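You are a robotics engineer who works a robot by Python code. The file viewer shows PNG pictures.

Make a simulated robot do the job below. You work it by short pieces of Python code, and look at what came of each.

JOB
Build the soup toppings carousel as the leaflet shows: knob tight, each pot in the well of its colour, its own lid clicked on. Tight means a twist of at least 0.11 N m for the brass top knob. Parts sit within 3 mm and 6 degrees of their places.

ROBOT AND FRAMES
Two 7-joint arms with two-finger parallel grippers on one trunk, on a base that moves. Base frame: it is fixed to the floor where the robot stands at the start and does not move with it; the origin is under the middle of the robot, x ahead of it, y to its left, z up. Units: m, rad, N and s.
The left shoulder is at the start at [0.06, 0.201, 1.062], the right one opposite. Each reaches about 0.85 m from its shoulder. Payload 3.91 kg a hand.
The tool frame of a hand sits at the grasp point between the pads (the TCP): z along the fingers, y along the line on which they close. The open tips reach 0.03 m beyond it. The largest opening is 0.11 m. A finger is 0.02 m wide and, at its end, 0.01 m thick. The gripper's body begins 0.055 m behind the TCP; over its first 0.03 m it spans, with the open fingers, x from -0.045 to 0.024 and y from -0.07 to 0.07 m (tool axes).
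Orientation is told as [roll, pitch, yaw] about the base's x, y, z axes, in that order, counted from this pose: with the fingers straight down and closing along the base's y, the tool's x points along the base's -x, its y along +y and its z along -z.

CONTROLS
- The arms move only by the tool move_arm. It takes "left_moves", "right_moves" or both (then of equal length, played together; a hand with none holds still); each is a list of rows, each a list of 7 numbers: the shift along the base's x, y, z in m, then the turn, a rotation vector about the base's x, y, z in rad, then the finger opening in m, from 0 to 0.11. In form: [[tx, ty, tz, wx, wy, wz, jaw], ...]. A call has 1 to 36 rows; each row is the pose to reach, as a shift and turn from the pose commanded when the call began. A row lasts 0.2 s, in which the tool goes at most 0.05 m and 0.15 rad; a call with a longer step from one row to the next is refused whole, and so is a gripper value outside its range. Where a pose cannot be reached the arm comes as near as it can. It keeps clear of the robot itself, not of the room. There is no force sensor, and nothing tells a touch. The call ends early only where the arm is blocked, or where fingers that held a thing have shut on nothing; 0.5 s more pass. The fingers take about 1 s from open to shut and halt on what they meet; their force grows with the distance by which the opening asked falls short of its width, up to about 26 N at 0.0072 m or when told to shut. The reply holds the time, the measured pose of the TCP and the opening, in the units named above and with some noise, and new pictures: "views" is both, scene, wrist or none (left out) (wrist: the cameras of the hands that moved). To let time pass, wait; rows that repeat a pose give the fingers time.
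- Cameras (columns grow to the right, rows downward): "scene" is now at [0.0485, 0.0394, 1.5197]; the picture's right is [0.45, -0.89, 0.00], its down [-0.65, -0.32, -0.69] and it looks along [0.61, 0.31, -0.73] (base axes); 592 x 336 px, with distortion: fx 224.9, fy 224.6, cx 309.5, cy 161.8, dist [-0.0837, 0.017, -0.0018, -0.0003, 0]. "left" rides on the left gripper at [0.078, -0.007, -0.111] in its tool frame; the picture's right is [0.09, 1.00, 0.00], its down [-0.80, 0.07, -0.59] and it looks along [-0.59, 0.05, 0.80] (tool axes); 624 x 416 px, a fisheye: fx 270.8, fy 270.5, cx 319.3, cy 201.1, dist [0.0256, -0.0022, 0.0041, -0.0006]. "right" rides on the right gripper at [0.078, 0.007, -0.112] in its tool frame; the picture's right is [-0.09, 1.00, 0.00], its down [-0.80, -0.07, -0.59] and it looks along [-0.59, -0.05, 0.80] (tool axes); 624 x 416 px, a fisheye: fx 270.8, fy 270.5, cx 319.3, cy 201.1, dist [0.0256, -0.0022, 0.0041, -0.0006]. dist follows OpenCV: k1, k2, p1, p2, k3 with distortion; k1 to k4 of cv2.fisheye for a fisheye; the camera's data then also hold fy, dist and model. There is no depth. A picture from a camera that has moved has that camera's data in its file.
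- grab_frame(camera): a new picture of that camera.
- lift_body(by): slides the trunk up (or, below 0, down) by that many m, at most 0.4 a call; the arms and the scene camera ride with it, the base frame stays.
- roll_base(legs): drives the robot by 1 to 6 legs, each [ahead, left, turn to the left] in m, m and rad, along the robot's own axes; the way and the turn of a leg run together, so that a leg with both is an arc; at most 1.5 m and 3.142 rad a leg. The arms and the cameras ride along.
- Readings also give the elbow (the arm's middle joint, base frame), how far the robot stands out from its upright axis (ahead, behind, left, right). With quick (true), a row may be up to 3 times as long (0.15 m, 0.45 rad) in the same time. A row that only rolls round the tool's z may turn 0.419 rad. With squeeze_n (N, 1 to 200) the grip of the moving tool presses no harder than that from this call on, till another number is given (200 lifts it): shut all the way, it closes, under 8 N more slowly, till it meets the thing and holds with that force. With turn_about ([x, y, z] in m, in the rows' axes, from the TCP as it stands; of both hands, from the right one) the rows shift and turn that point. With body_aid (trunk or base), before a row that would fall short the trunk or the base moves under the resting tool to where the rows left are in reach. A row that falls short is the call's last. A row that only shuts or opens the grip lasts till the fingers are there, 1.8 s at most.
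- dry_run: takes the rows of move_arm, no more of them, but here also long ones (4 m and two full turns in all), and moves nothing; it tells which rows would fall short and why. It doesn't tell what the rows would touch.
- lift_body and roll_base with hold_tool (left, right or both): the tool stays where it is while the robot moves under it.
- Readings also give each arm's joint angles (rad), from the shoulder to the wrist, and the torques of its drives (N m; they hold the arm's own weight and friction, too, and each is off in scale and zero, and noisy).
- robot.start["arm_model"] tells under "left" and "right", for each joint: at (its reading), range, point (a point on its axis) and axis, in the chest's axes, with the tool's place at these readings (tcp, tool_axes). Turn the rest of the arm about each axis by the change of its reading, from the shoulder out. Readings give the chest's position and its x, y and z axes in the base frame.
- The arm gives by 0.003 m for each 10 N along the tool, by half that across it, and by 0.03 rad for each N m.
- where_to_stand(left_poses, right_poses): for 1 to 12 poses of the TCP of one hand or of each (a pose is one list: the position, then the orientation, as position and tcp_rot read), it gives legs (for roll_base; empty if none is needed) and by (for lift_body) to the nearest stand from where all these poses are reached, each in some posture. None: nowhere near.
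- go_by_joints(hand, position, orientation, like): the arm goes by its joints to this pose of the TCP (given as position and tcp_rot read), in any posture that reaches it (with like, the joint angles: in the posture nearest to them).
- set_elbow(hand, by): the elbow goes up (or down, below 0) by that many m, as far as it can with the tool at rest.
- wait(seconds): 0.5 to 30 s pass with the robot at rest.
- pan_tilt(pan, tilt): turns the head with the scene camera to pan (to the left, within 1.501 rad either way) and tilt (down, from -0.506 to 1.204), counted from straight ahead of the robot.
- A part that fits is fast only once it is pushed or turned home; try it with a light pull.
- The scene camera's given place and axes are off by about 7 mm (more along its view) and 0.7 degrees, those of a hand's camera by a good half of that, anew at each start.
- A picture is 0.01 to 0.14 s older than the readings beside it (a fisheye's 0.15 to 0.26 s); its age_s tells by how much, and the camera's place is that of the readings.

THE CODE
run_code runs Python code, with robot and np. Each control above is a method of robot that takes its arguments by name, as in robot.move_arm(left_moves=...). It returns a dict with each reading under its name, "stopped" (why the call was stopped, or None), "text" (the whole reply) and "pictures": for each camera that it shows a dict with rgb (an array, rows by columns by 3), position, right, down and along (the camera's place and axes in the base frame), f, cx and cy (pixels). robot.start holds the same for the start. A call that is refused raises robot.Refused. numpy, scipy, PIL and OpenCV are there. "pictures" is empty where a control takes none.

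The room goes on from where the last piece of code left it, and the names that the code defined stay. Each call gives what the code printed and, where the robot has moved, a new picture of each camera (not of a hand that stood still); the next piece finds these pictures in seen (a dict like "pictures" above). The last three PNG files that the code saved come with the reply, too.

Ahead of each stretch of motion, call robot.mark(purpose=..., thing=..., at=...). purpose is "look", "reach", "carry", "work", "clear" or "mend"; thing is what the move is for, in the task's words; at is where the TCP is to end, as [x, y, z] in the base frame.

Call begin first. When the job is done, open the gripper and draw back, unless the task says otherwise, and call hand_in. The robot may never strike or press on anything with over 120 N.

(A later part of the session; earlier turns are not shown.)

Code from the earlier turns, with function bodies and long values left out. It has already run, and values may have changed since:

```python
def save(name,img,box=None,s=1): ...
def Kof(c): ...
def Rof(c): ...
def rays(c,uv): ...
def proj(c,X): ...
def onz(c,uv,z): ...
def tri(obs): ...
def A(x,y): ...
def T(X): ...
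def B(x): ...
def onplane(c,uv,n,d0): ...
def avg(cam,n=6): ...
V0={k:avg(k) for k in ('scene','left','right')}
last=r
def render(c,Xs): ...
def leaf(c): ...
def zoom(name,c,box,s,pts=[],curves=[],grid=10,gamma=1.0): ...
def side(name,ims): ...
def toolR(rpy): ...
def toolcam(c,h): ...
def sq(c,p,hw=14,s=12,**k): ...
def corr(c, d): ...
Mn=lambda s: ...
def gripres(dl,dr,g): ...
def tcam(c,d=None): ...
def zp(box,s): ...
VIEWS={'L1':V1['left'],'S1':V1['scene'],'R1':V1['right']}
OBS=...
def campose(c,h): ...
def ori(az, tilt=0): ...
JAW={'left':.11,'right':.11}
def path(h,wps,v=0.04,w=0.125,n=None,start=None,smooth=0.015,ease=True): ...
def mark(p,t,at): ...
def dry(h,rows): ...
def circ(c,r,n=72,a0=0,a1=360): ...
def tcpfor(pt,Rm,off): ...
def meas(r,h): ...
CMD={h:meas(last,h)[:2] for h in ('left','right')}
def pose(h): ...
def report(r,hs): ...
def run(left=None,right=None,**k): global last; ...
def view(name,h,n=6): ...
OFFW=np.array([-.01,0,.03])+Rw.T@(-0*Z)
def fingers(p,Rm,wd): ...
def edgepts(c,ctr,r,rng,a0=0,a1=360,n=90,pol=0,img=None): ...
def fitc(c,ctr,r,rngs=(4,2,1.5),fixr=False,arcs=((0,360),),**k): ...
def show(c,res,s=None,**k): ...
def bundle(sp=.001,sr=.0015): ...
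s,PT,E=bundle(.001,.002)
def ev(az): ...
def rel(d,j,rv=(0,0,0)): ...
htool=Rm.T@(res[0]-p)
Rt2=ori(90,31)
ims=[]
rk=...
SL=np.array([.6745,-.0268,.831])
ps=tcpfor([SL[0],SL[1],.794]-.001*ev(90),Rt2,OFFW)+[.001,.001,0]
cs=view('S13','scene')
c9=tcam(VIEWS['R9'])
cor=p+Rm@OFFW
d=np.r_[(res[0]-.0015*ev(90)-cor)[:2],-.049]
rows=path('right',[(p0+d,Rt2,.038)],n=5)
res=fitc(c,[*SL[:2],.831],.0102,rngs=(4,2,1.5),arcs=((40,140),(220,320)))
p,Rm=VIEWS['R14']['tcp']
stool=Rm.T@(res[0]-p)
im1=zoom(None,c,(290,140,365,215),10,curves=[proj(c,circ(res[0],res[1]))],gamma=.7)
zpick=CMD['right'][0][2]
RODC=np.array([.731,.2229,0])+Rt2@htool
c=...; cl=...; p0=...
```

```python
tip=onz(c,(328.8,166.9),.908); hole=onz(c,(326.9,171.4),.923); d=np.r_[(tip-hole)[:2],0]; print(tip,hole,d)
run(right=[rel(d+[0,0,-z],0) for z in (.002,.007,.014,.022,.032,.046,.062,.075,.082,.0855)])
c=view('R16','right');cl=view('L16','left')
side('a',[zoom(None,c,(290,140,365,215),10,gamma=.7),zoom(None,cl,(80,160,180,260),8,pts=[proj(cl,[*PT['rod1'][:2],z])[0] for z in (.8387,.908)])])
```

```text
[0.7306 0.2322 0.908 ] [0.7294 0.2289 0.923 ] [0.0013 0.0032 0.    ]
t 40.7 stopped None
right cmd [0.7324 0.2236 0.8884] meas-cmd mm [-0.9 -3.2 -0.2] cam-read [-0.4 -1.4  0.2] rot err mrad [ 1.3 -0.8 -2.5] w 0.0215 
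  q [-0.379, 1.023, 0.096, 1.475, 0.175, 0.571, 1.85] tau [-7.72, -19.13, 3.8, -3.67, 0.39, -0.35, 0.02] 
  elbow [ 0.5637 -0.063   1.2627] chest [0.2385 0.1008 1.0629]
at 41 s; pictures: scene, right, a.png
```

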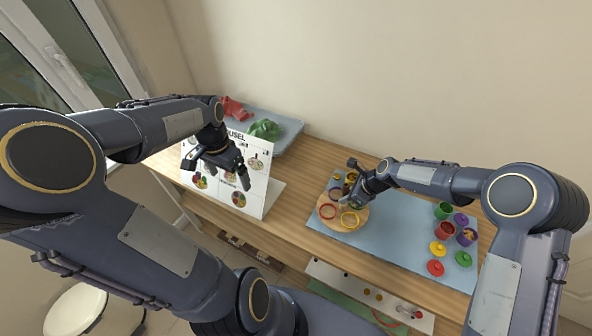

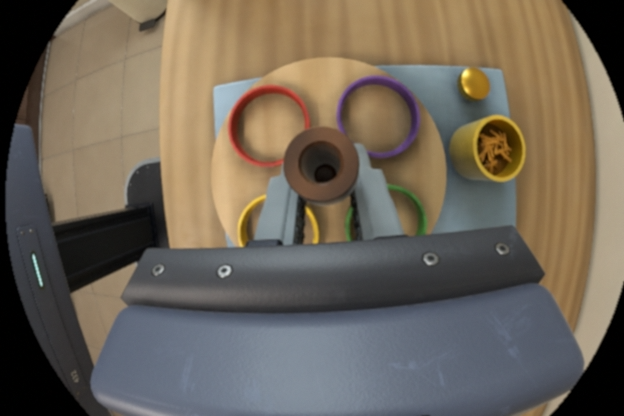

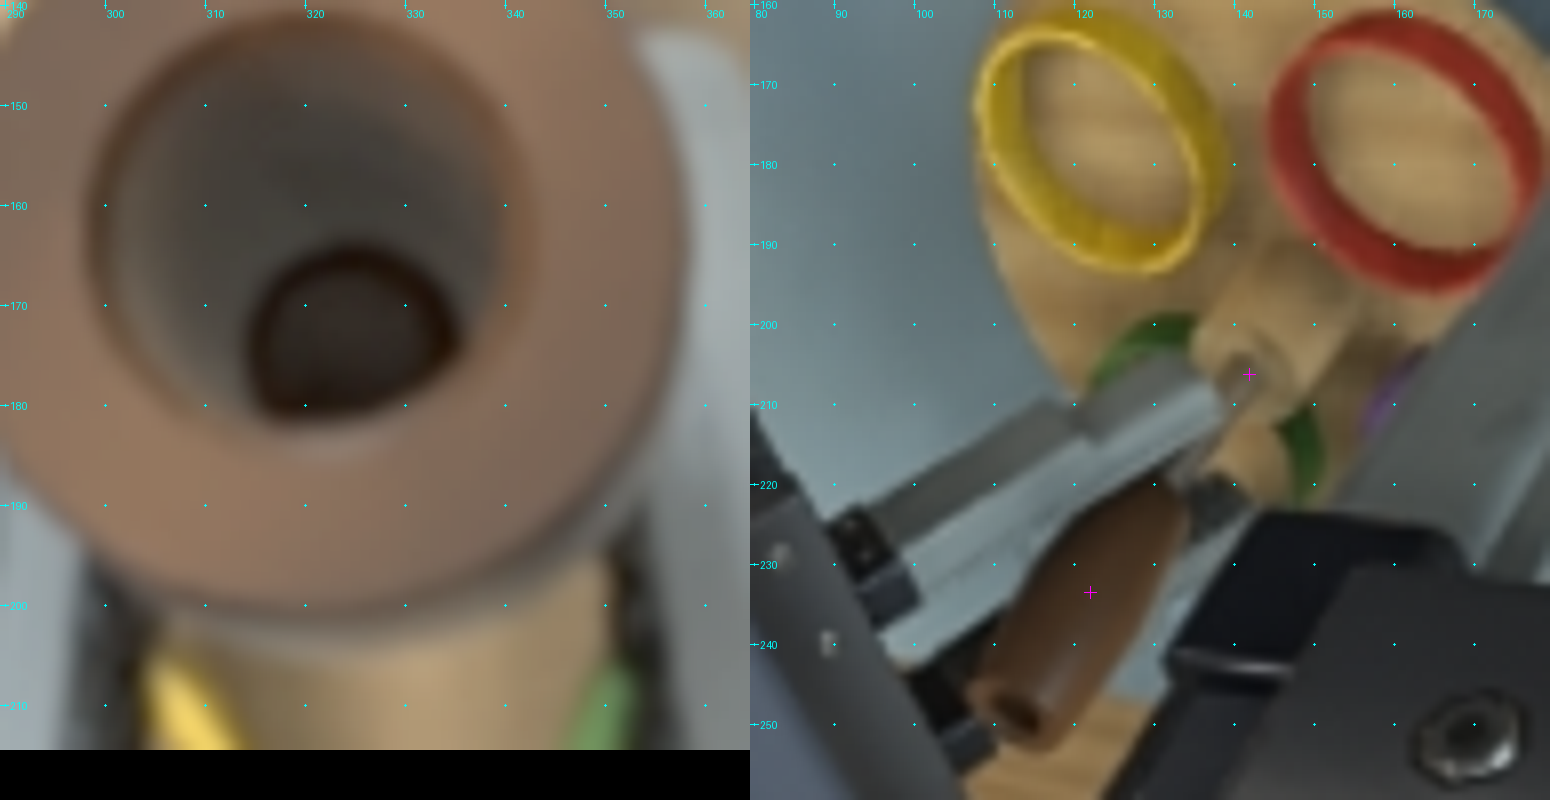

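```python
mark('carry','wooden sleeve',CMD['right'][0]-[0,0,.013])
run(right=[rel([0,0,-.007],0),rel([0,0,-.013],0),rel([0,0,-.013],.034)])
c=view('R17','right');cl=view('L17','left')
side('a',[zoom(None,c,(280,130,375,225),8,gamma=.7),zoom(None,cl,(80,160,180,260),8,pts=[proj(cl,[*PT['rod1'][:2],z])[0] for z in (.8387,.908)])])
```

```text
t 41.8 stopped None
right cmd [0.7324 0.2236 0.8754] meas-cmd mm [-1.6 -0.7  0.1] cam-read [ 1.1  0.6 -0.9] rot err mrad [ 1.8  1.3 -2.9] w 0.0336 
  q [-0.372, 1.052, 0.098, 1.468, 0.176, 0.553, 1.84] tau [-7.05, -22.25, 2.94, -3.19, 0.2, -0.28, 0.06] 
  elbow [ 0.5715 -0.0574  1.2561] chest [0.2386 0.1013 1.0629]
at 42 s; pictures: scene, right, a.png
```

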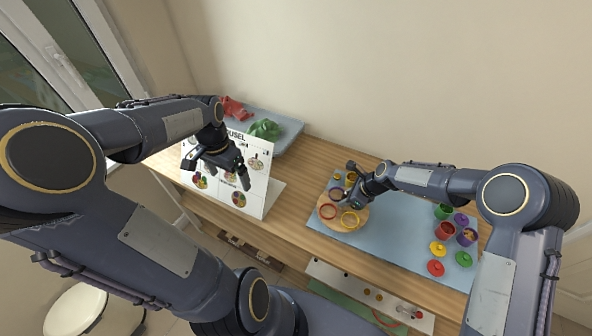

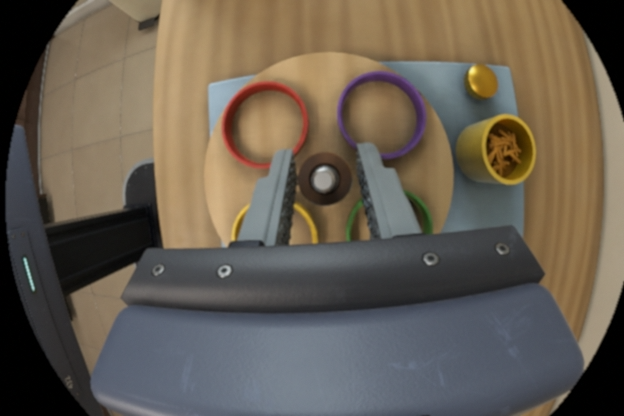

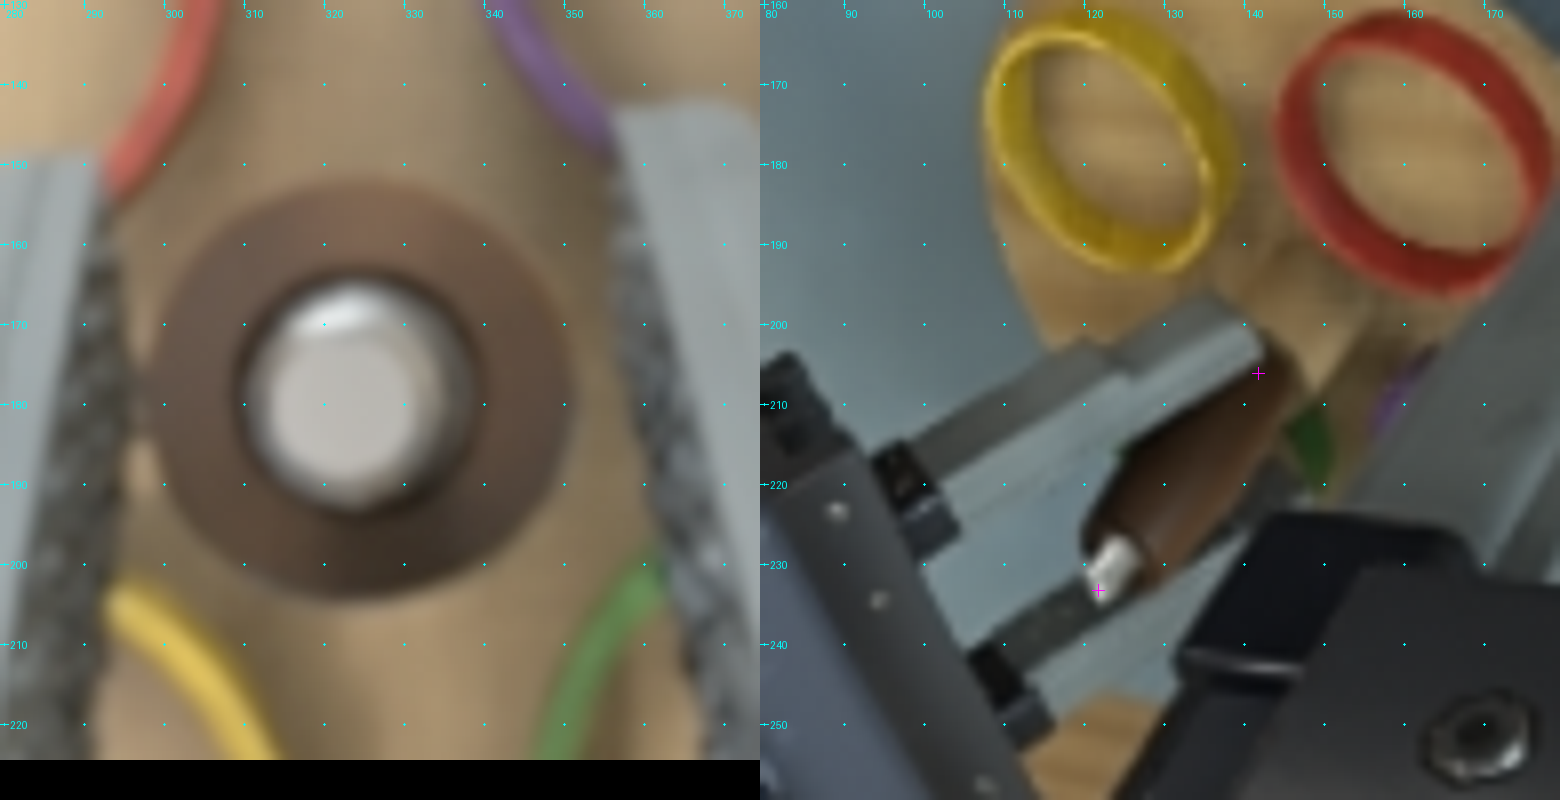

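```python
KN=np.array([.8757,.306,.785])
pr=CMD['right'][0]
rr=path('right',[(pr-.065*Rt2[:,2],Rt2,.04),([.75,.06,.96],ori(130,15),.06),([.77,.0,.965],ori(180,0),.075)],n=17)
rl=path('left',[([.58,.40,1.04],ori(200),.09),([.72,.35,.99],ori(240),.07),([.865,.312,.90],ori(266),.052),([KN[0],KN[1],.85],ori(270),.052)],n=17)
dry('right',rr);dry('left',rl)
for q in (rr,rl):
    D=np.diff(np.r_[np.zeros((1,7)),q],axis=0);print(np.linalg.norm(D[:,:3],axis=1).max(),np.linalg.norm(D[:,3:6],axis=1).max())
```

```text
17 every row is in reach
17 every row is in reach
0.02915899388878818 0.12258789275287559
0.037695272699900244 0.11779772718718862
at 42 s; pictures: scene
```

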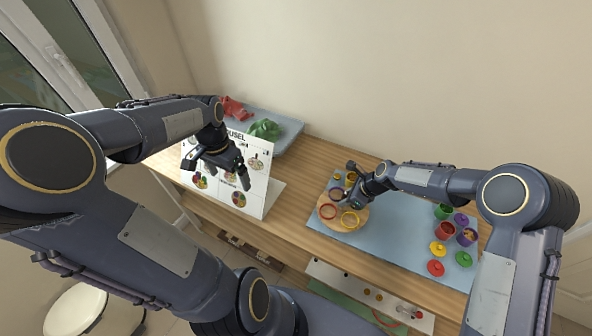

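```python
mark('reach','brass top knob',[KN[0],KN[1],.806])
run(left=rl,right=rr)
c=view('R18','right');cl=view('L18','left')
rk=fitc(cl,KN,.0155,rngs=(6,3,1.5));print(rk[:3],proj(cl,rk[0]))
zoom('a',cl,(240,60,400,220),7,curves=[proj(cl,circ(rk[0],rk[1])),proj(cl,circ(KN,.0158))])
zoom('b',c,(60,30,624,300),3,pts=[proj(c,p)[0] for p in PT.values()])
```

```text
t 46.7 stopped None
left cmd [0.8757 0.306  0.85  ] meas-cmd mm [-2.8  0.3  3.7] cam-read [ 1.4 -1.5  1.1] rot err mrad [ 3.   1.8 -1.4] w 0.0522 
  q [0.019, 1.096, 0.021, 0.995, -0.424, 1.086, 1.768] tau [-6.62, -17.46, 2.16, -5.58, 0.05, 0.01, -0.06] 
  elbow [0.5991 0.3606 1.2072] chest [0.2403 0.1012 1.0615]
right cmd [0.77  0.    0.965] meas-cmd mm [-1.8 -2.3  0.7] cam-read [ 0.2  1.5 -0.5] rot err mrad [ 0.5  2.2 -1.9] w 0.0755 
  q [-0.171, 0.754, 0.162, 1.431, -0.497, 1.124, 0.548] tau [-6.84, -20.09, 3.03, -3.82, 0.07, 0.0, 0.06] 
  elbow [ 0.5257 -0.1493  1.3094] chest [0.2403 0.1012 1.0615]
(array([0.8739, 0.3091, 0.785 ]), np.float64(0.01612813873055659), np.float64(0.22386680980556004)) [[318.0428 145.3308]]
at 47 s; pictures: scene, right, left, a.png, b.png
```

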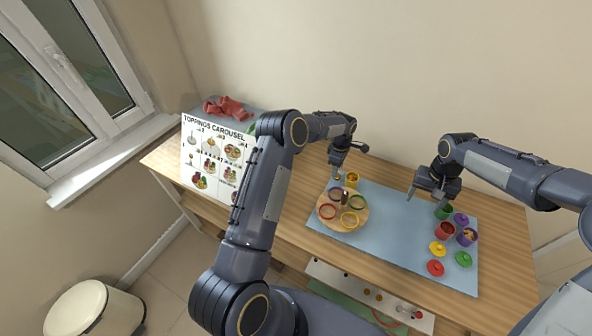

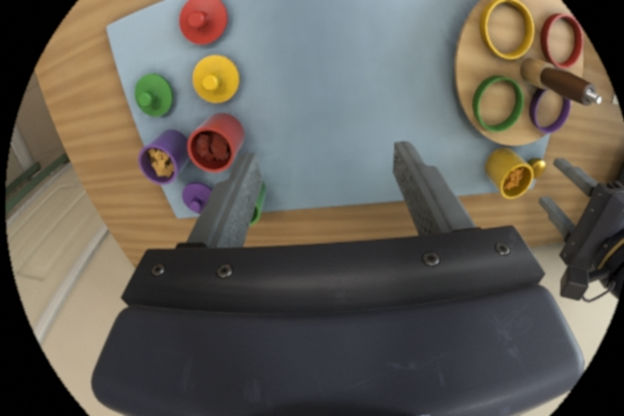

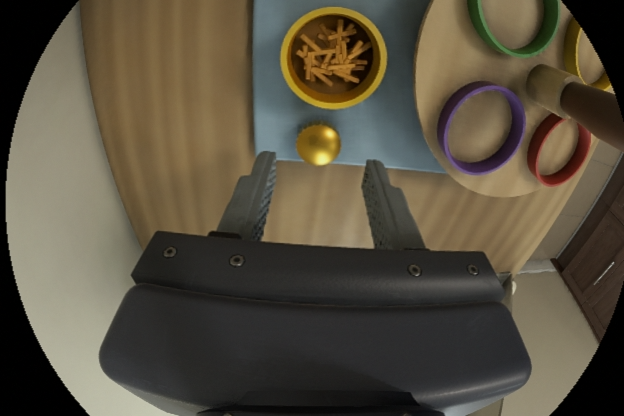

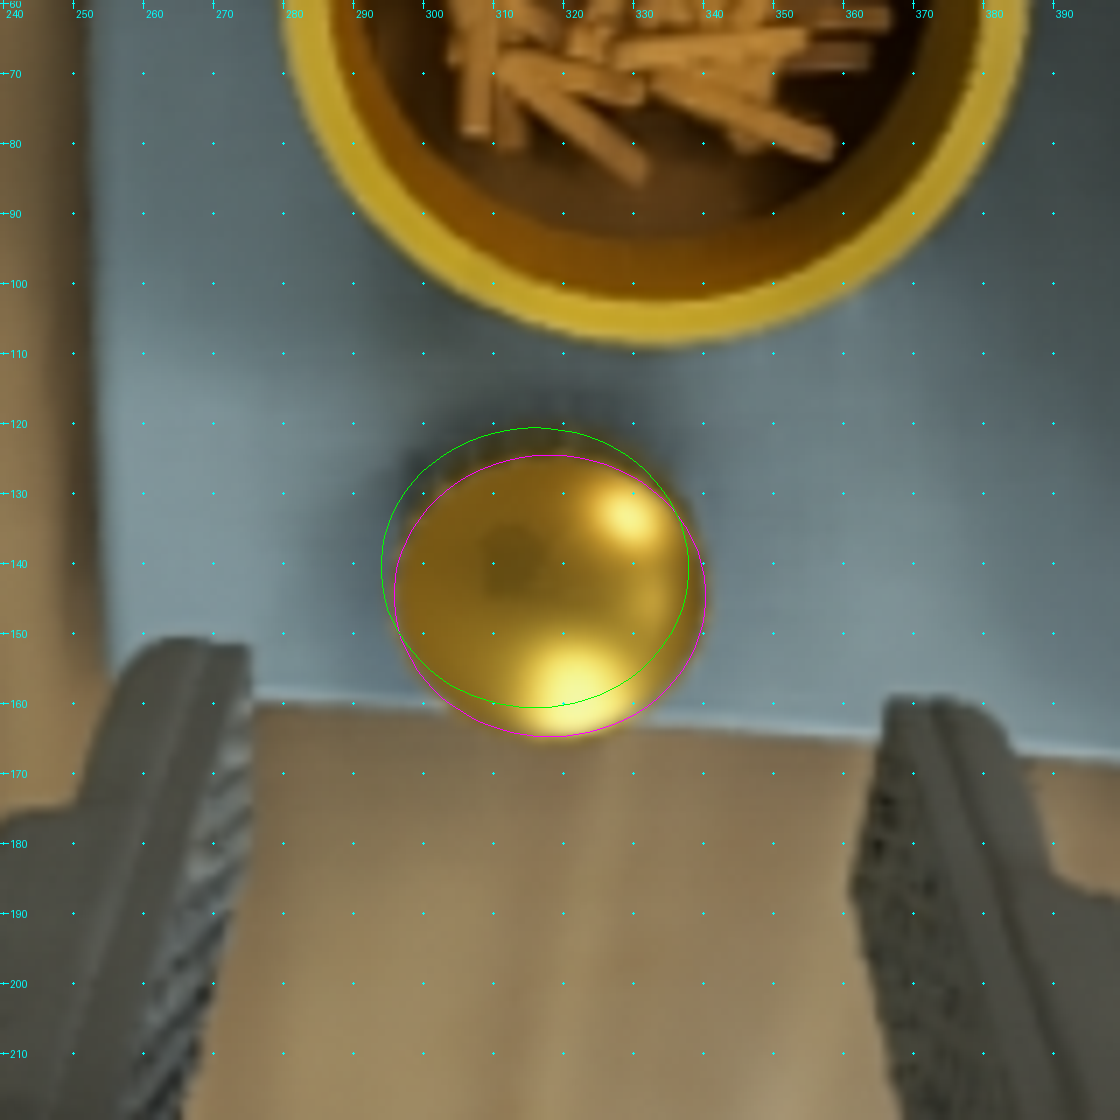

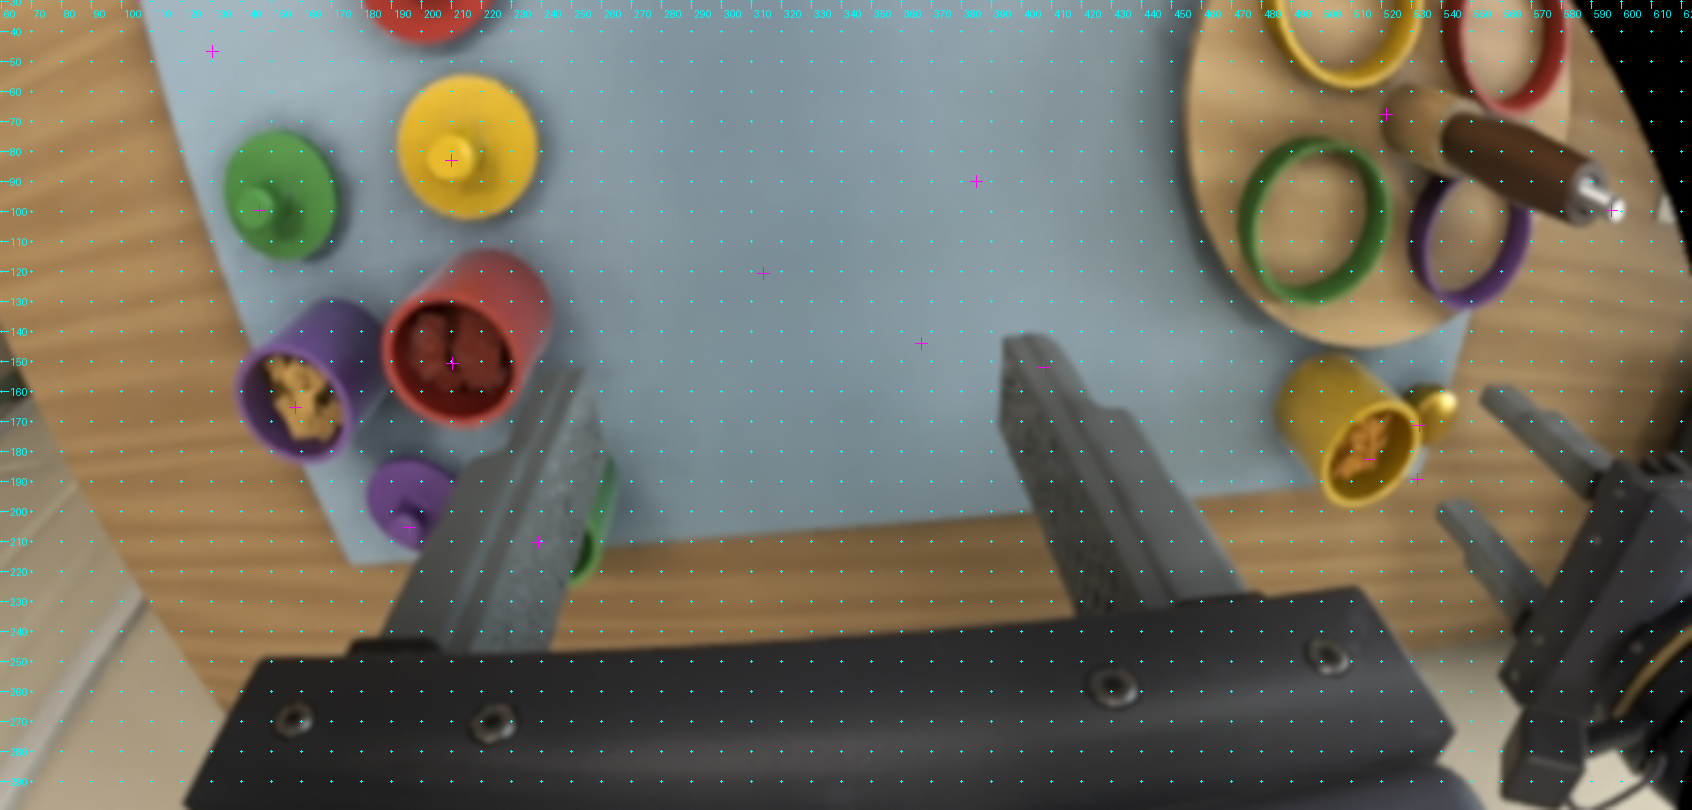

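```python
ims=[]
def addc(n,v,r,ctr=None,rngs=(2.5,1.5,1.5),**k):
    cc=tcam(VIEWS[v]); rs=fitc(cc,PT[n] if ctr is None else ctr,r,rngs=rngs,**k); OBS.setdefault(n,{})[v]=tuple(proj(cc,rs[0])[0]); print(n,v,rs[0],round(rs[1],4),round(rs[2],2)); ims.append(show(cc,rs).resize((250,250))); return rs
yp=np.array([.8715,.2415,.819])
for v in ('L18','R15','R16','R17','R18','R12'): addc('ypot',v,.0235,yp,rngs=(5,3,1.5),pol=1)
addc('rpot','R18',.0235,pol=1);addc('rpot','R3',.0235,pol=1,rngs=(4,2,1.5));addc('ppot','R18',.0235,pol=1)
OBS['knob']={}
side('a',ims[:6]);ims=ims[6:]
for v in ('L18','R15','R17'): addc('knob',v,.0158,KN,rngs=(5,2,1.5))
side('b',ims)
for v in ('R5','R6','R7'): addc('knob',v,.0158,KN,rngs=(2,1.5))
z_=zp((60,30),3)
OBS['ylid']['R18']=z_(450,157);OBS['glid']['R18']=z_(255,209);OBS['rod1']['R18']=z_(1617,210);OBS['rod1']['R17']=(322,180.5);OBS['rod1']['R12']=(323,178.7);OBS['rod1']['R7']=(313,164.5)
del OBS['rod1']['S1'];OBS['rod1']['L1']=(121.2,234.3)
s,PT,E=bundle(.001,.002)
CAL={'left':s.x[:6],'right':s.x[6:12],'scene':s.x[12:18]};G=s.x[18:25]
for k,v in PT.items():print(k,v)
```

```text
ypot L18 [0.8715 0.2428 0.819 ] 0.0242 0.1
ypot R15 [0.8721 0.2461 0.819 ] 0.0232 0.09
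ypot R16 [0.873  0.2418 0.819 ] 0.0235 0.1
ypot R17 [0.8727 0.2426 0.819 ] 0.0236 0.1
ypot R18 [0.8735 0.2427 0.819 ] 0.0232 0.11
ypot R12 [0.8721 0.2415 0.819 ] 0.0234 0.09
rpot R18 [ 0.8039 -0.1268  0.8189] 0.0233 0.1
rpot R3 [ 0.802  -0.1254  0.8189] 0.0233 0.12
ppot R18 [ 0.8123 -0.2025  0.8188] 0.0235 0.15
knob L18 [0.8739 0.3091 0.785 ] 0.0161 0.23
knob R15 [0.8758 0.3107 0.785 ] 0.0157 0.12
knob R17 [0.877 0.308 0.785] 0.0159 0.12
knob R5 [0.8759 0.3054 0.785 ] 0.0159 0.09
knob R6 [0.8776 0.3059 0.785 ] 0.0158 0.16
knob R7 [0.8758 0.3067 0.785 ] 0.0157 0.13
cost 37.162858958160356 
 [[-0.0002 -0.0015 -0.0009  0.0024 -0.0008 -0.0031]
 [-0.0035  0.0004  0.0097 -0.0051 -0.0005  0.    ]
 [ 0.0015  0.0015  0.0101 -0.0078 -0.0041 -0.0015]] [ 0.0098  0.0295  0.0243 -0.065   0.0244  0.0445  0.0554]
L1 [-0.  -0.6  0.4] [-0.9  0.   0.1]
L18 [ 0.8 -0.1 -0.7] [-0.5 -0.5 -0.1]
R1 [-1.4  0.3  0.1] [-0.1  1.4 -0.7]
R12 [-0.3  0.8  0.7] [-0.1 -0.6 -0.6]
R15 [ 0.2 -2.8  0.1] [-2.  -0.3 -1.1]
R16 [-0.2  0.3 -0.1] [0.2 0.2 0.2]
R17 [ 0.6 -0.6 -0.5] [0.2 0.5 0.7]
R18 [ 0.1 -0.  -0.8] [ 0.6 -0.1  0.1]
R2 [-0.6  0.7 -0.2] [-0.1  0.4  1.6]
R3 [ 0.7 -0.4  0.5] [ 0.  -0.6 -0.4]
R5 [ 0.6  1.  -0.3] [ 1.  -0.5  0.6]
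R6 [-0.4  0.9 -0.2] [0.8 0.5 0.6]
R7 [0.2 0.3 1.3] [ 0.3 -1.3 -0.5]
R8 [-0.4 -0.8 -0.1] [-0.5  0.2  0.2]
S1 [ 0.1  0.  -0.1] [-0.   0.2  0.1]
mat_nl [0.6257 0.3274 0.7699]
mat_nr [ 0.634  -0.2531  0.7699]
mat_fl [0.9243 0.3322 0.7699]
washer [ 0.6705 -0.2143  0.7804]
sleeve [ 0.6743 -0.0263  0.8331]
hub [0.8178 0.0402 0.8095]
rod0 [0.7307 0.2284 0.7955]
rod1 [0.7309 0.2284 0.9102]
rlid [ 0.6673 -0.1168  0.7981]
ylid [ 0.7352 -0.116   0.7981]
glid [ 0.7364 -0.2008  0.7981]
plid [ 0.8888 -0.1849  0.7981]
gpot [ 0.8859 -0.1143  0.82  ]
rpot [ 0.803  -0.1256  0.8201]
ppot [ 0.8116 -0.2004  0.82  ]
ypot [0.8725 0.2423 0.8201]
knob [0.875  0.3063 0.7891]
wr [0.765  0.0637 0.788 ]
wy [ 0.7944 -0.0138  0.7892]
wp [0.8409 0.0928 0.7881]
at 47 s; pictures: a.png, b.png
```

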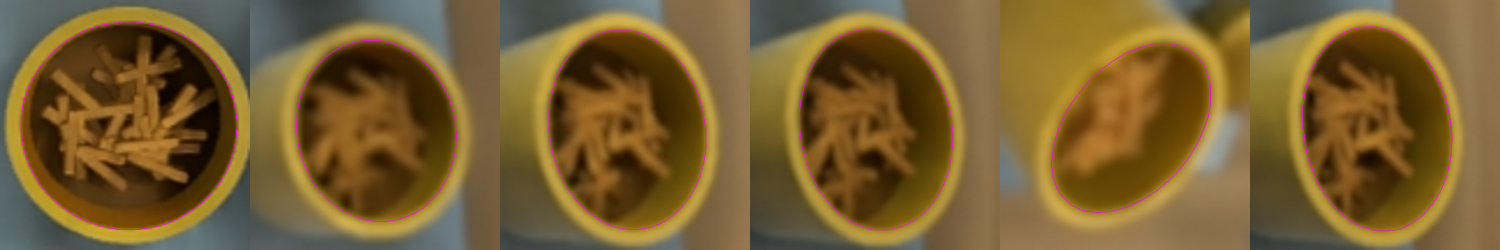

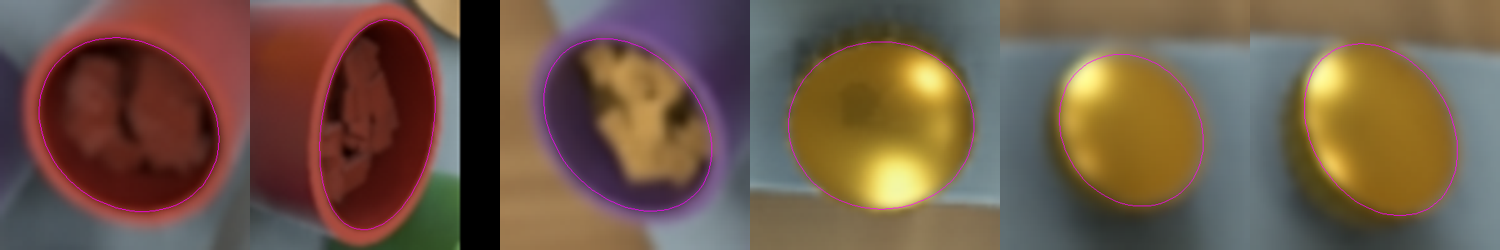

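```python
tcR=corr(toolcam(V0['right'],'right'),CAL['right']); tcL=corr(toolcam(V0['left'],'left'),CAL['left'])
rows=path('left',[([.877,.3061,.805],ori(270),.045)],n=5); rows.append(rows[-1][:6]+[0.])
run(left=rows,squeeze_n=14)
cl=view('L19','left')
rk=fitc(cl,PT['knob'],.0158,rngs=(5,3,1.5),arcs=((30,150),(210,330)));print(rk[:3],proj(cl,rk[0]))
p,Rm=VIEWS['L19']['tcp'];ktool=Rm.T@(rk[0]-p);print(ktool)
ry=fitc(cl,PT['ypot'],.024,pol=1);print(ry[:3])
zoom('a',cl,(260,120,380,240),9,curves=[proj(cl,circ(rk[0],rk[1]))],gamma=.7)
```

```text
t 49.1 stopped None
left cmd [0.877  0.3061 0.805 ] meas-cmd mm [-0.4 -1.3  2.1] cam-read [0.2 0.6 0.8] rot err mrad [ 2.4  6.9 -2.2] w 0.0317 
  q [0.04, 1.194, 0.007, 0.948, -0.422, 1.031, 1.761] tau [-6.34, -18.78, 2.16, -4.8, 0.01, -0.1, -0.07] 
  elbow [0.6127 0.3548 1.1717] chest [0.2404 0.1011 1.0615]
(array([0.8765, 0.3071, 0.7891]), np.float64(0.015744678278025906), np.float64(0.4048242943300455)) [[319.3771 182.6753]]
[-0.0023 -0.0001  0.018 ]
(array([0.8716, 0.2426, 0.8201]), np.float64(0.024124529674941088), np.float64(0.10762464264372966))
at 49 s; pictures: scene, left, a.png
```

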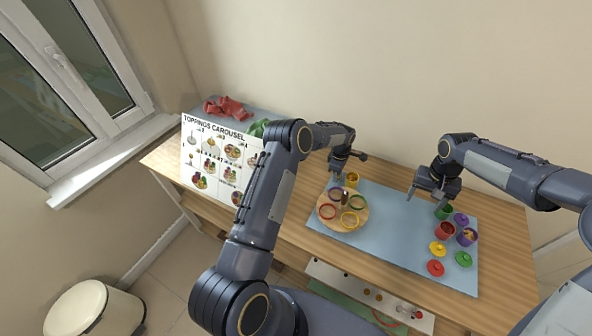

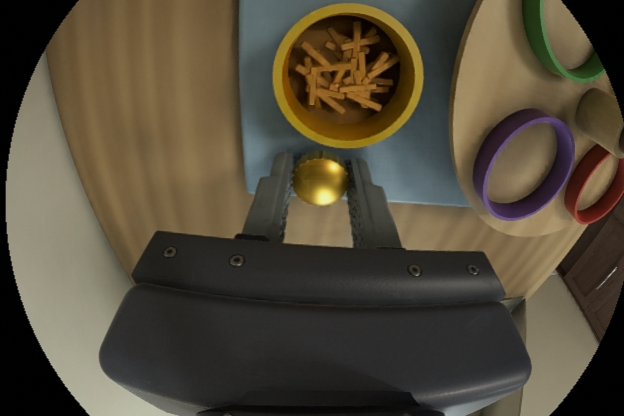

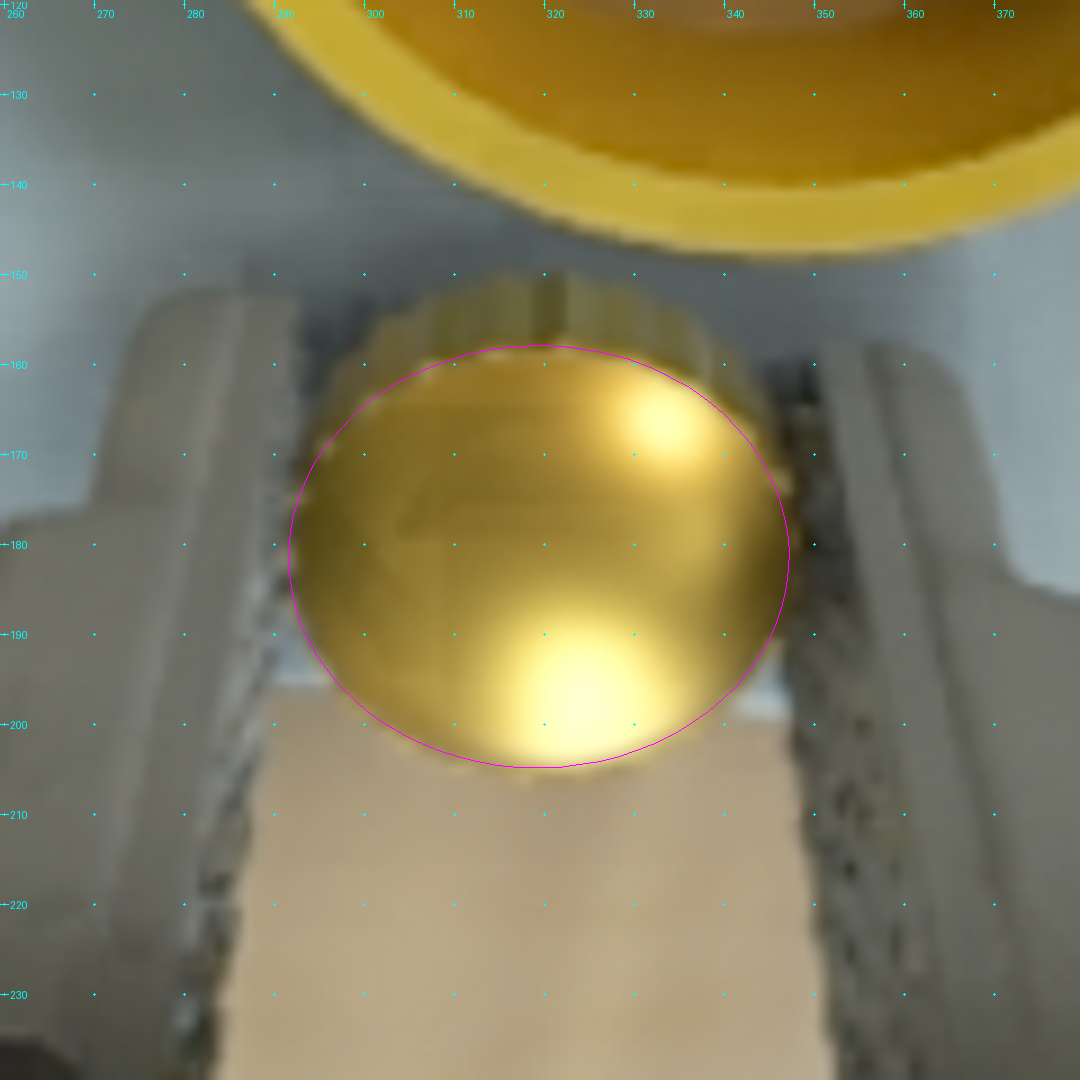

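```python
ROD=PT['rod1'].copy(); Rk=ori(320); p0=CMD['left'][0]
pt=ROD-Rk@ktool+[.0012,.0004,0]; pt[2]=.957
rows=path('left',[(p0+[0,0,.075],ori(275),0),([.79,.265,.972],ori(308),0),(pt+[.012,.007,.008],Rk,0),(pt,Rk,0)],v=.032)
dry('left',rows)
mark('carry','brass top knob',pt-[0,0,.018])
run(left=rows)
c=view('R20','right');cl=view('L20','left');cs=view('S20','scene')
p,Rm=VIEWS['L20']['tcp']; kt=p+Rm@ktool; print(kt)
cur=lambda cc:[proj(cc,circ(kt,.016)),proj(cc,circ(kt-[0,0,.009],.016)),proj(cc,[[*ROD[:2],z] for z in np.linspace(.83,.96,14)])]
side('a',[zoom(None,c,(554,65,624,145),11),zoom(None,c,(554,65,624,145),11,curves=cur(c))])
side('b',[zoom(None,cl,(270,90,370,220),7,curves=cur(cl),gamma=.7),zoom(None,cs,(320,160,375,220),14,curves=cur(cs))])
```

```text
12 every row is in reach
t 52.0 stopped None
left cmd [0.7338 0.2272 0.957 ] meas-cmd mm [0.7 0.  1.2] cam-read [1.5 1.3 1.5] rot err mrad [-1.7 -0.2  0.3] w 0.0316 
  q [-0.354, 0.66, -0.171, 1.607, -0.286, 0.976, 2.834] tau [-4.58, -12.17, 2.09, -5.24, 0.08, -0.17, -0.05] 
  elbow [0.4924 0.3256 1.3379] chest [0.24   0.101  1.0611]
[0.7328 0.2288 0.9401]
at 52 s; pictures: scene, left, a.png, b.png
```

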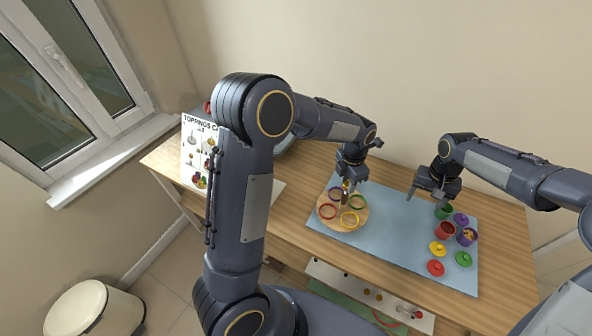

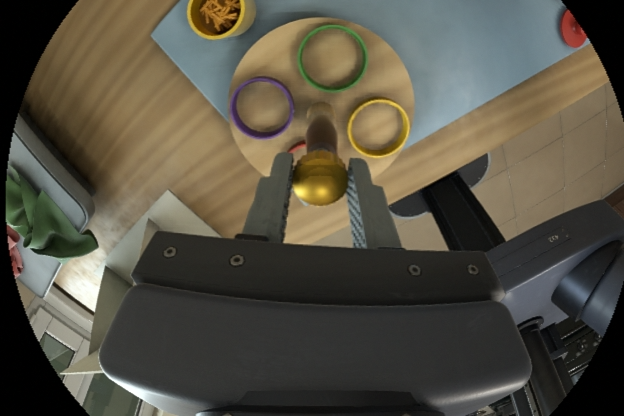

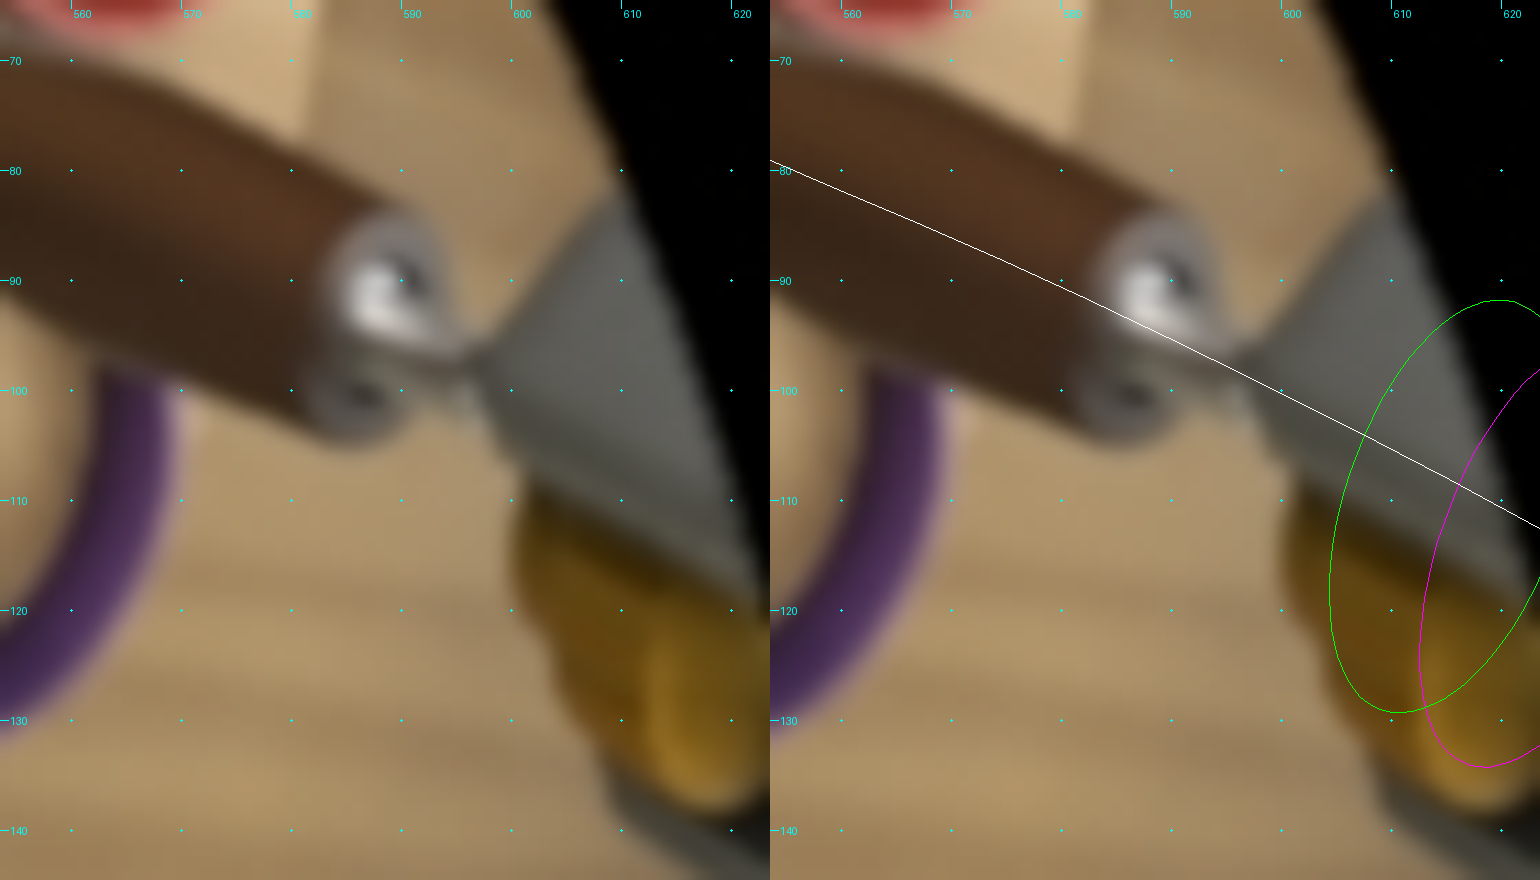

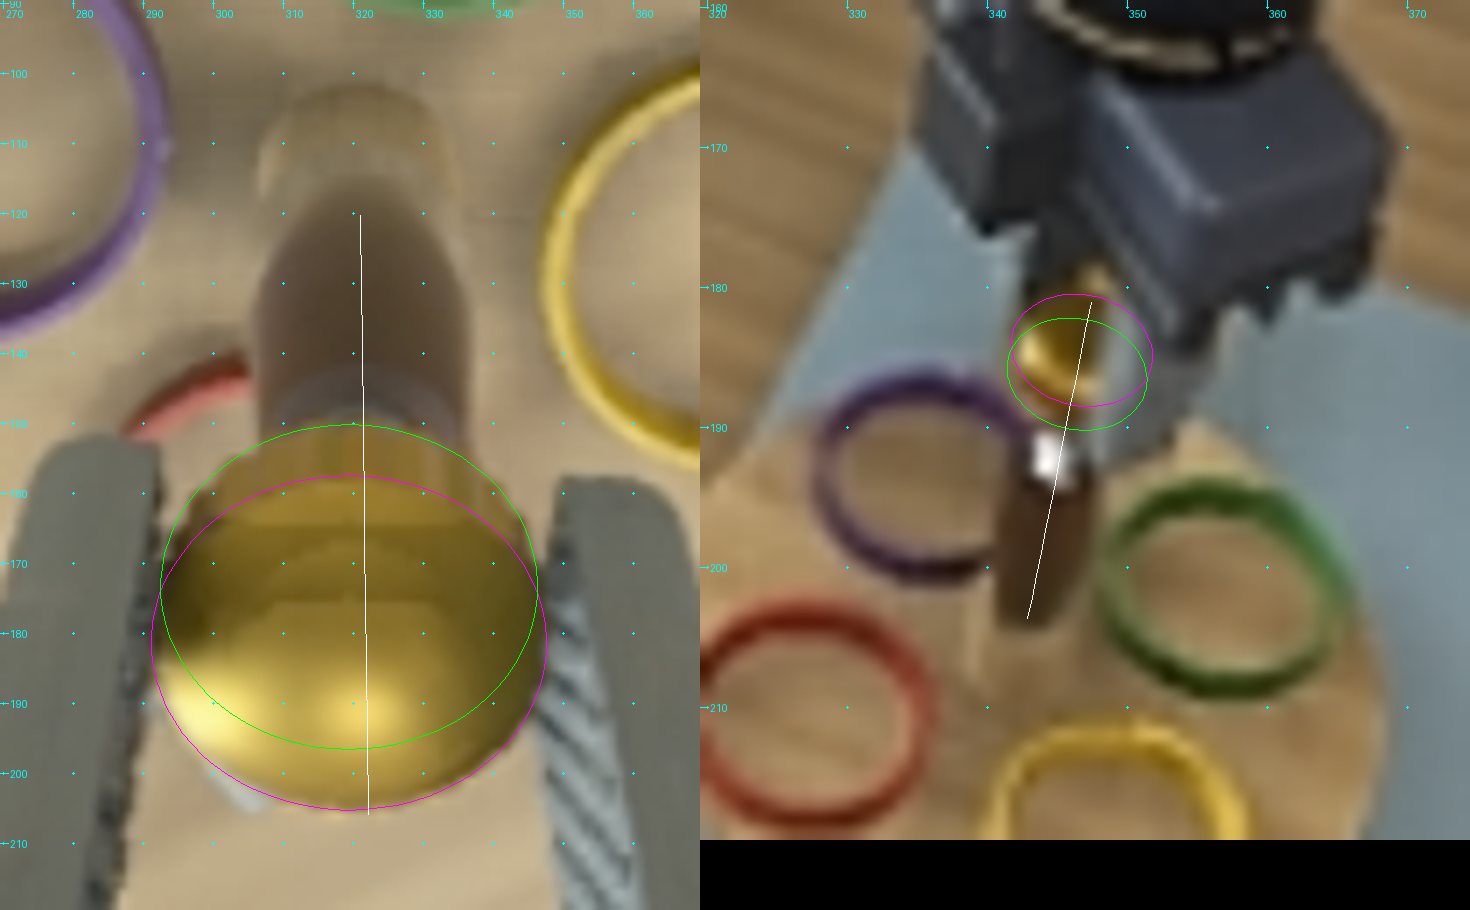

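```python
c17=tcam(VIEWS['R17'],CAL['right']+E['R17'])
rt17=fitc(c17,[*ROD[:2],.808],.0956,arcs=((-20,200),));print('tray R17',rt17[:3])
rtl=fitc(cl,[*ROD[:2],.808],.0956,arcs=((200,430),));print('tray L20',rtl[:3])
rtr=fitc(c,[*ROD[:2],.808],.0956,rngs=(2,1.5),arcs=((240,380),));print('tray R20',rtr[:3])
for cc in (c17,cl,c):
    print('ypot',fitc(cc,PT['ypot'],.024,pol=1)[:3])
print('sleeve top near edge',onz(cl,(320.9,142.3),.897)-.0102*ev(320), 'rod in R', onz(c,(587.4,94.2),.897),onz(c,(598.5,99.5),.9102))
ims=[]
for zt,rr_ in ((.018,.0158),(.0205,.016),(.014,.0153)):
    kk=tcL['position']+rays(tcL,(319.4,182.6))[0]*(zt-tcL['position'][2])/rays(tcL,(319.4,182.6))[0][2]; kt=p+Rm@kk; print(kk,kt)
    ims.append(zoom(None,c,(584,85,624,145),12,curves=[proj(c,circ(kt,rr_)),proj(c,circ(kt-[0,0,.009],rr_))]+[proj(c,np.concatenate([np.linspace(f[i],f[i+1],8) for i in range(3)])) for f in fingers(p,Rm,.0316)],gamma=.7))
side('a',ims)
side('b',[show(cl,rtl,4),show(c,rtr,4)])
print(c['position'],tcam(VIEWS['R18'])['position'])
```

```text
tray R17 (array([0.7309, 0.2283, 0.808 ]), np.float64(0.09508401984594869), np.float64(0.13073910203449757))
tray L20 (array([0.7297, 0.2295, 0.808 ]), np.float64(0.09547729126613504), np.float64(0.1015871947927427))
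tray R20 (array([0.7312, 0.2272, 0.808 ]), np.float64(0.09508408791158168), np.float64(0.1532469239997017))
ypot (array([0.8726, 0.2423, 0.8201]), np.float64(0.02346945067061496), np.float64(0.09159162327509016))
ypot (array([0.872 , 0.2433, 0.8201]), np.float64(0.02376679866414962), np.float64(0.08918083714452926))
ypot (array([0.8726, 0.2418, 0.8201]), np.float64(0.023031223542276737), np.float64(0.11738895218344475))
sleeve top near edge [0.7291 0.2312 0.897 ] rod in R [0.731  0.2286 0.897 ] [0.731  0.2292 0.9102]
[-0.0023 -0.0001  0.018 ] [0.7328 0.2287 0.9402]
[-0.0038  0.0001  0.0205] [0.7315 0.2296 0.9377]
[ 0.0003 -0.0003  0.014 ] [0.7349 0.2273 0.9442]
[0.6966 0.0004 1.0699] [0.6964 0.0005 1.0698]
at 52 s; pictures: a.png, b.png
```

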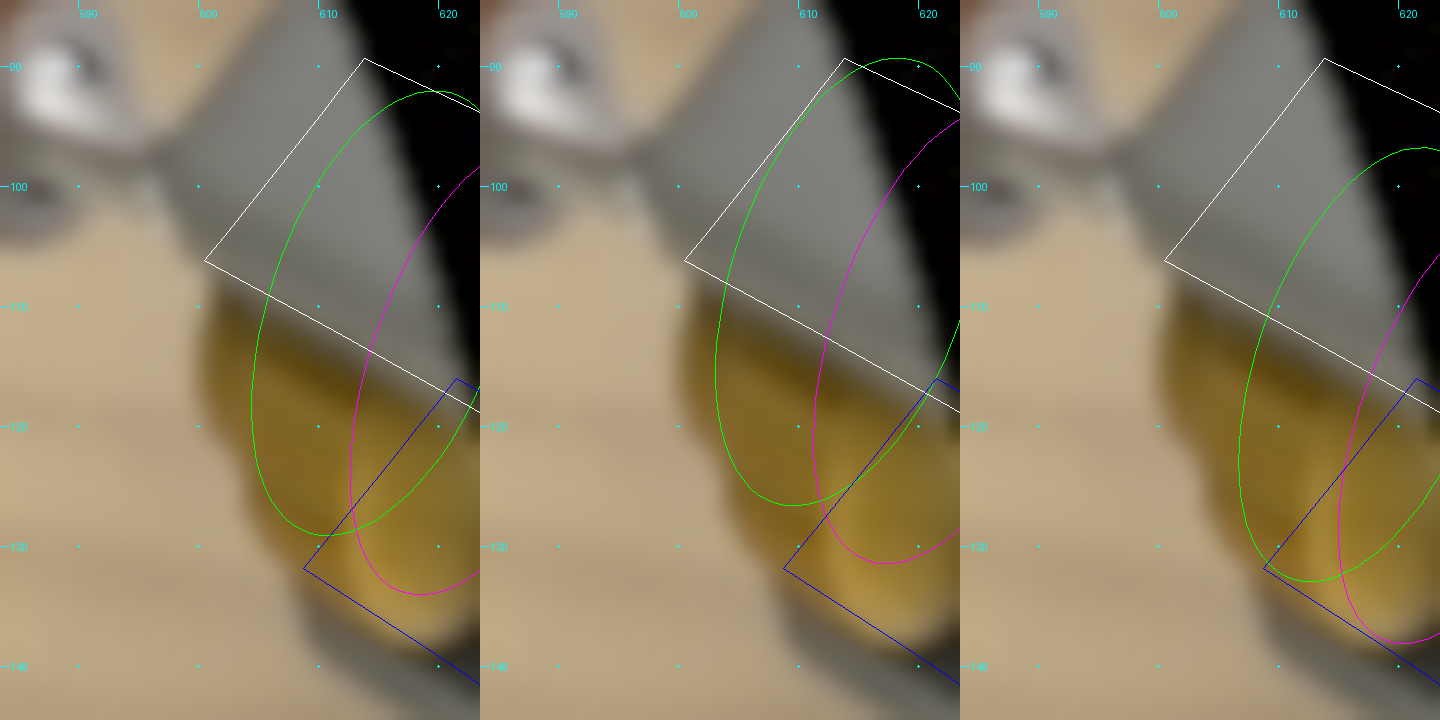

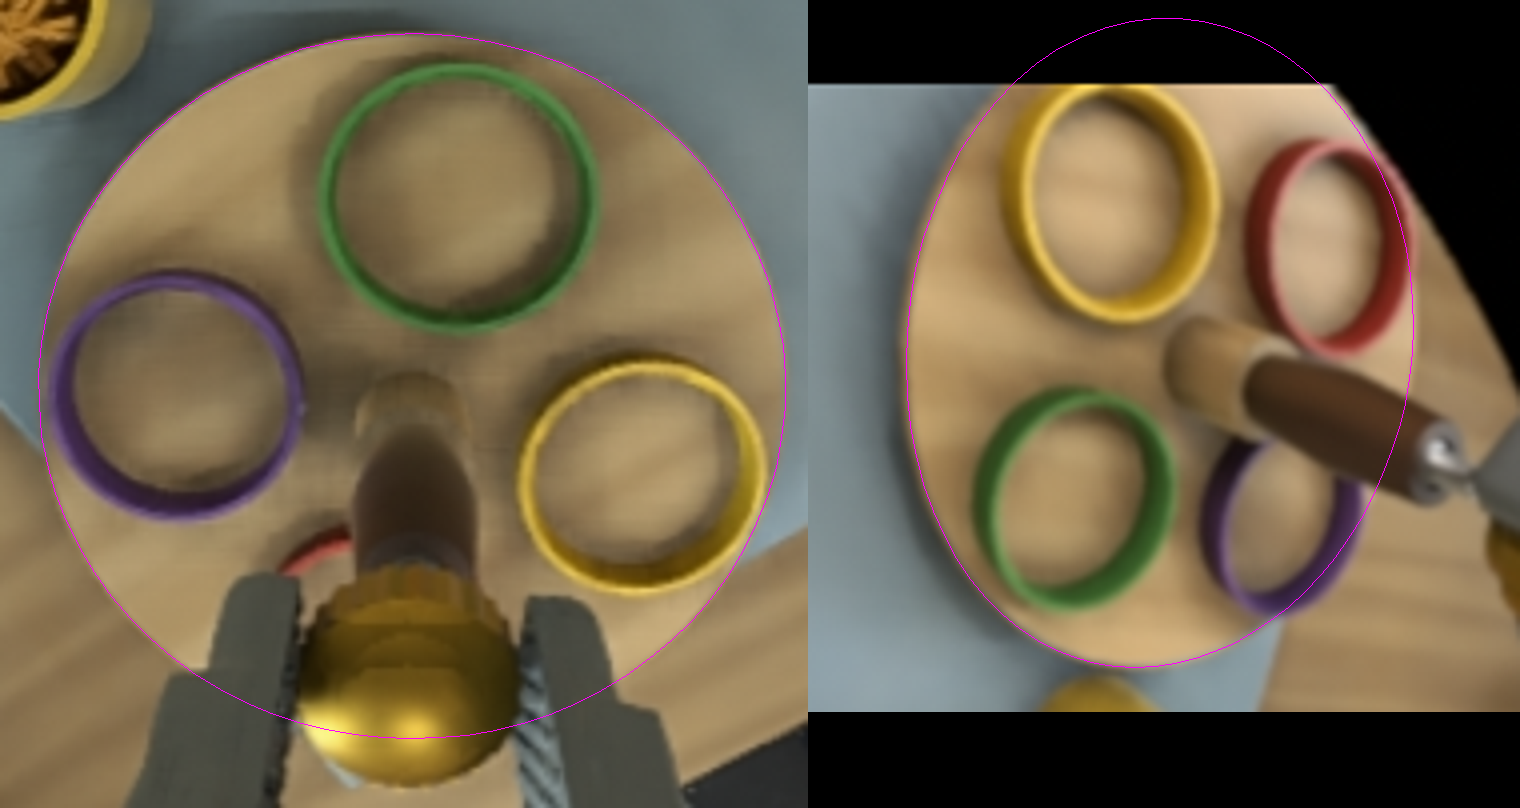

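```python
ktool=np.array([-.001,-.0002,.016])
d=np.array([-.0043,.0023,0])
run(left=[rel(d*.8+[0,0,-.005],0),rel(d+[0,0,-.010],0)])
c=view('R21','right');cl=view('L21','left')
def knobview(nm):
    p,Rm=VIEWS[nm]['tcp']; kt=p+Rm@ktool; print('knob',kt)
    cur=lambda cc:[proj(cc,circ(kt,.0157)),proj(cc,circ(kt-[0,0,.009],.0157)),proj(cc,circ([*ROD[:2],kt[2]],.0157)),proj(cc,circ([*ROD[:2],.897],.0102))]
    side('a',[zoom(None,c,(554,65,624,145),11,gamma=.7),zoom(None,c,(554,65,624,145),11,curves=cur(c),gamma=.7)])
    zoom('b',cl,(270,90,370,220),7,curves=cur(cl),gamma=.7)
knobview('L21')
rtl=fitc(cl,[*ROD[:2],.808],.0956,arcs=((200,430),));print('tray',rtl[:3])
```

```text
t 52.7 stopped None
left cmd [0.7295 0.2295 0.947 ] meas-cmd mm [0.5 0.1 1.9] cam-read [ 1.3 -0.3  1.1] rot err mrad [-1.4  1.  -0.8] w 0.0316 
  q [-0.332, 0.658, -0.15, 1.637, -0.309, 0.946, 2.848] tau [-4.94, -12.13, 2.21, -5.23, 0.11, -0.1, -0.03] 
  elbow [0.4971 0.3294 1.3355] chest [0.24   0.1011 1.0614]
knob [0.7293 0.2304 0.9329]
tray (array([0.7306, 0.2292, 0.808 ]), np.float64(0.09484180690327673), np.float64(0.09471203428670791))
at 53 s; pictures: scene, left, a.png, b.png
```

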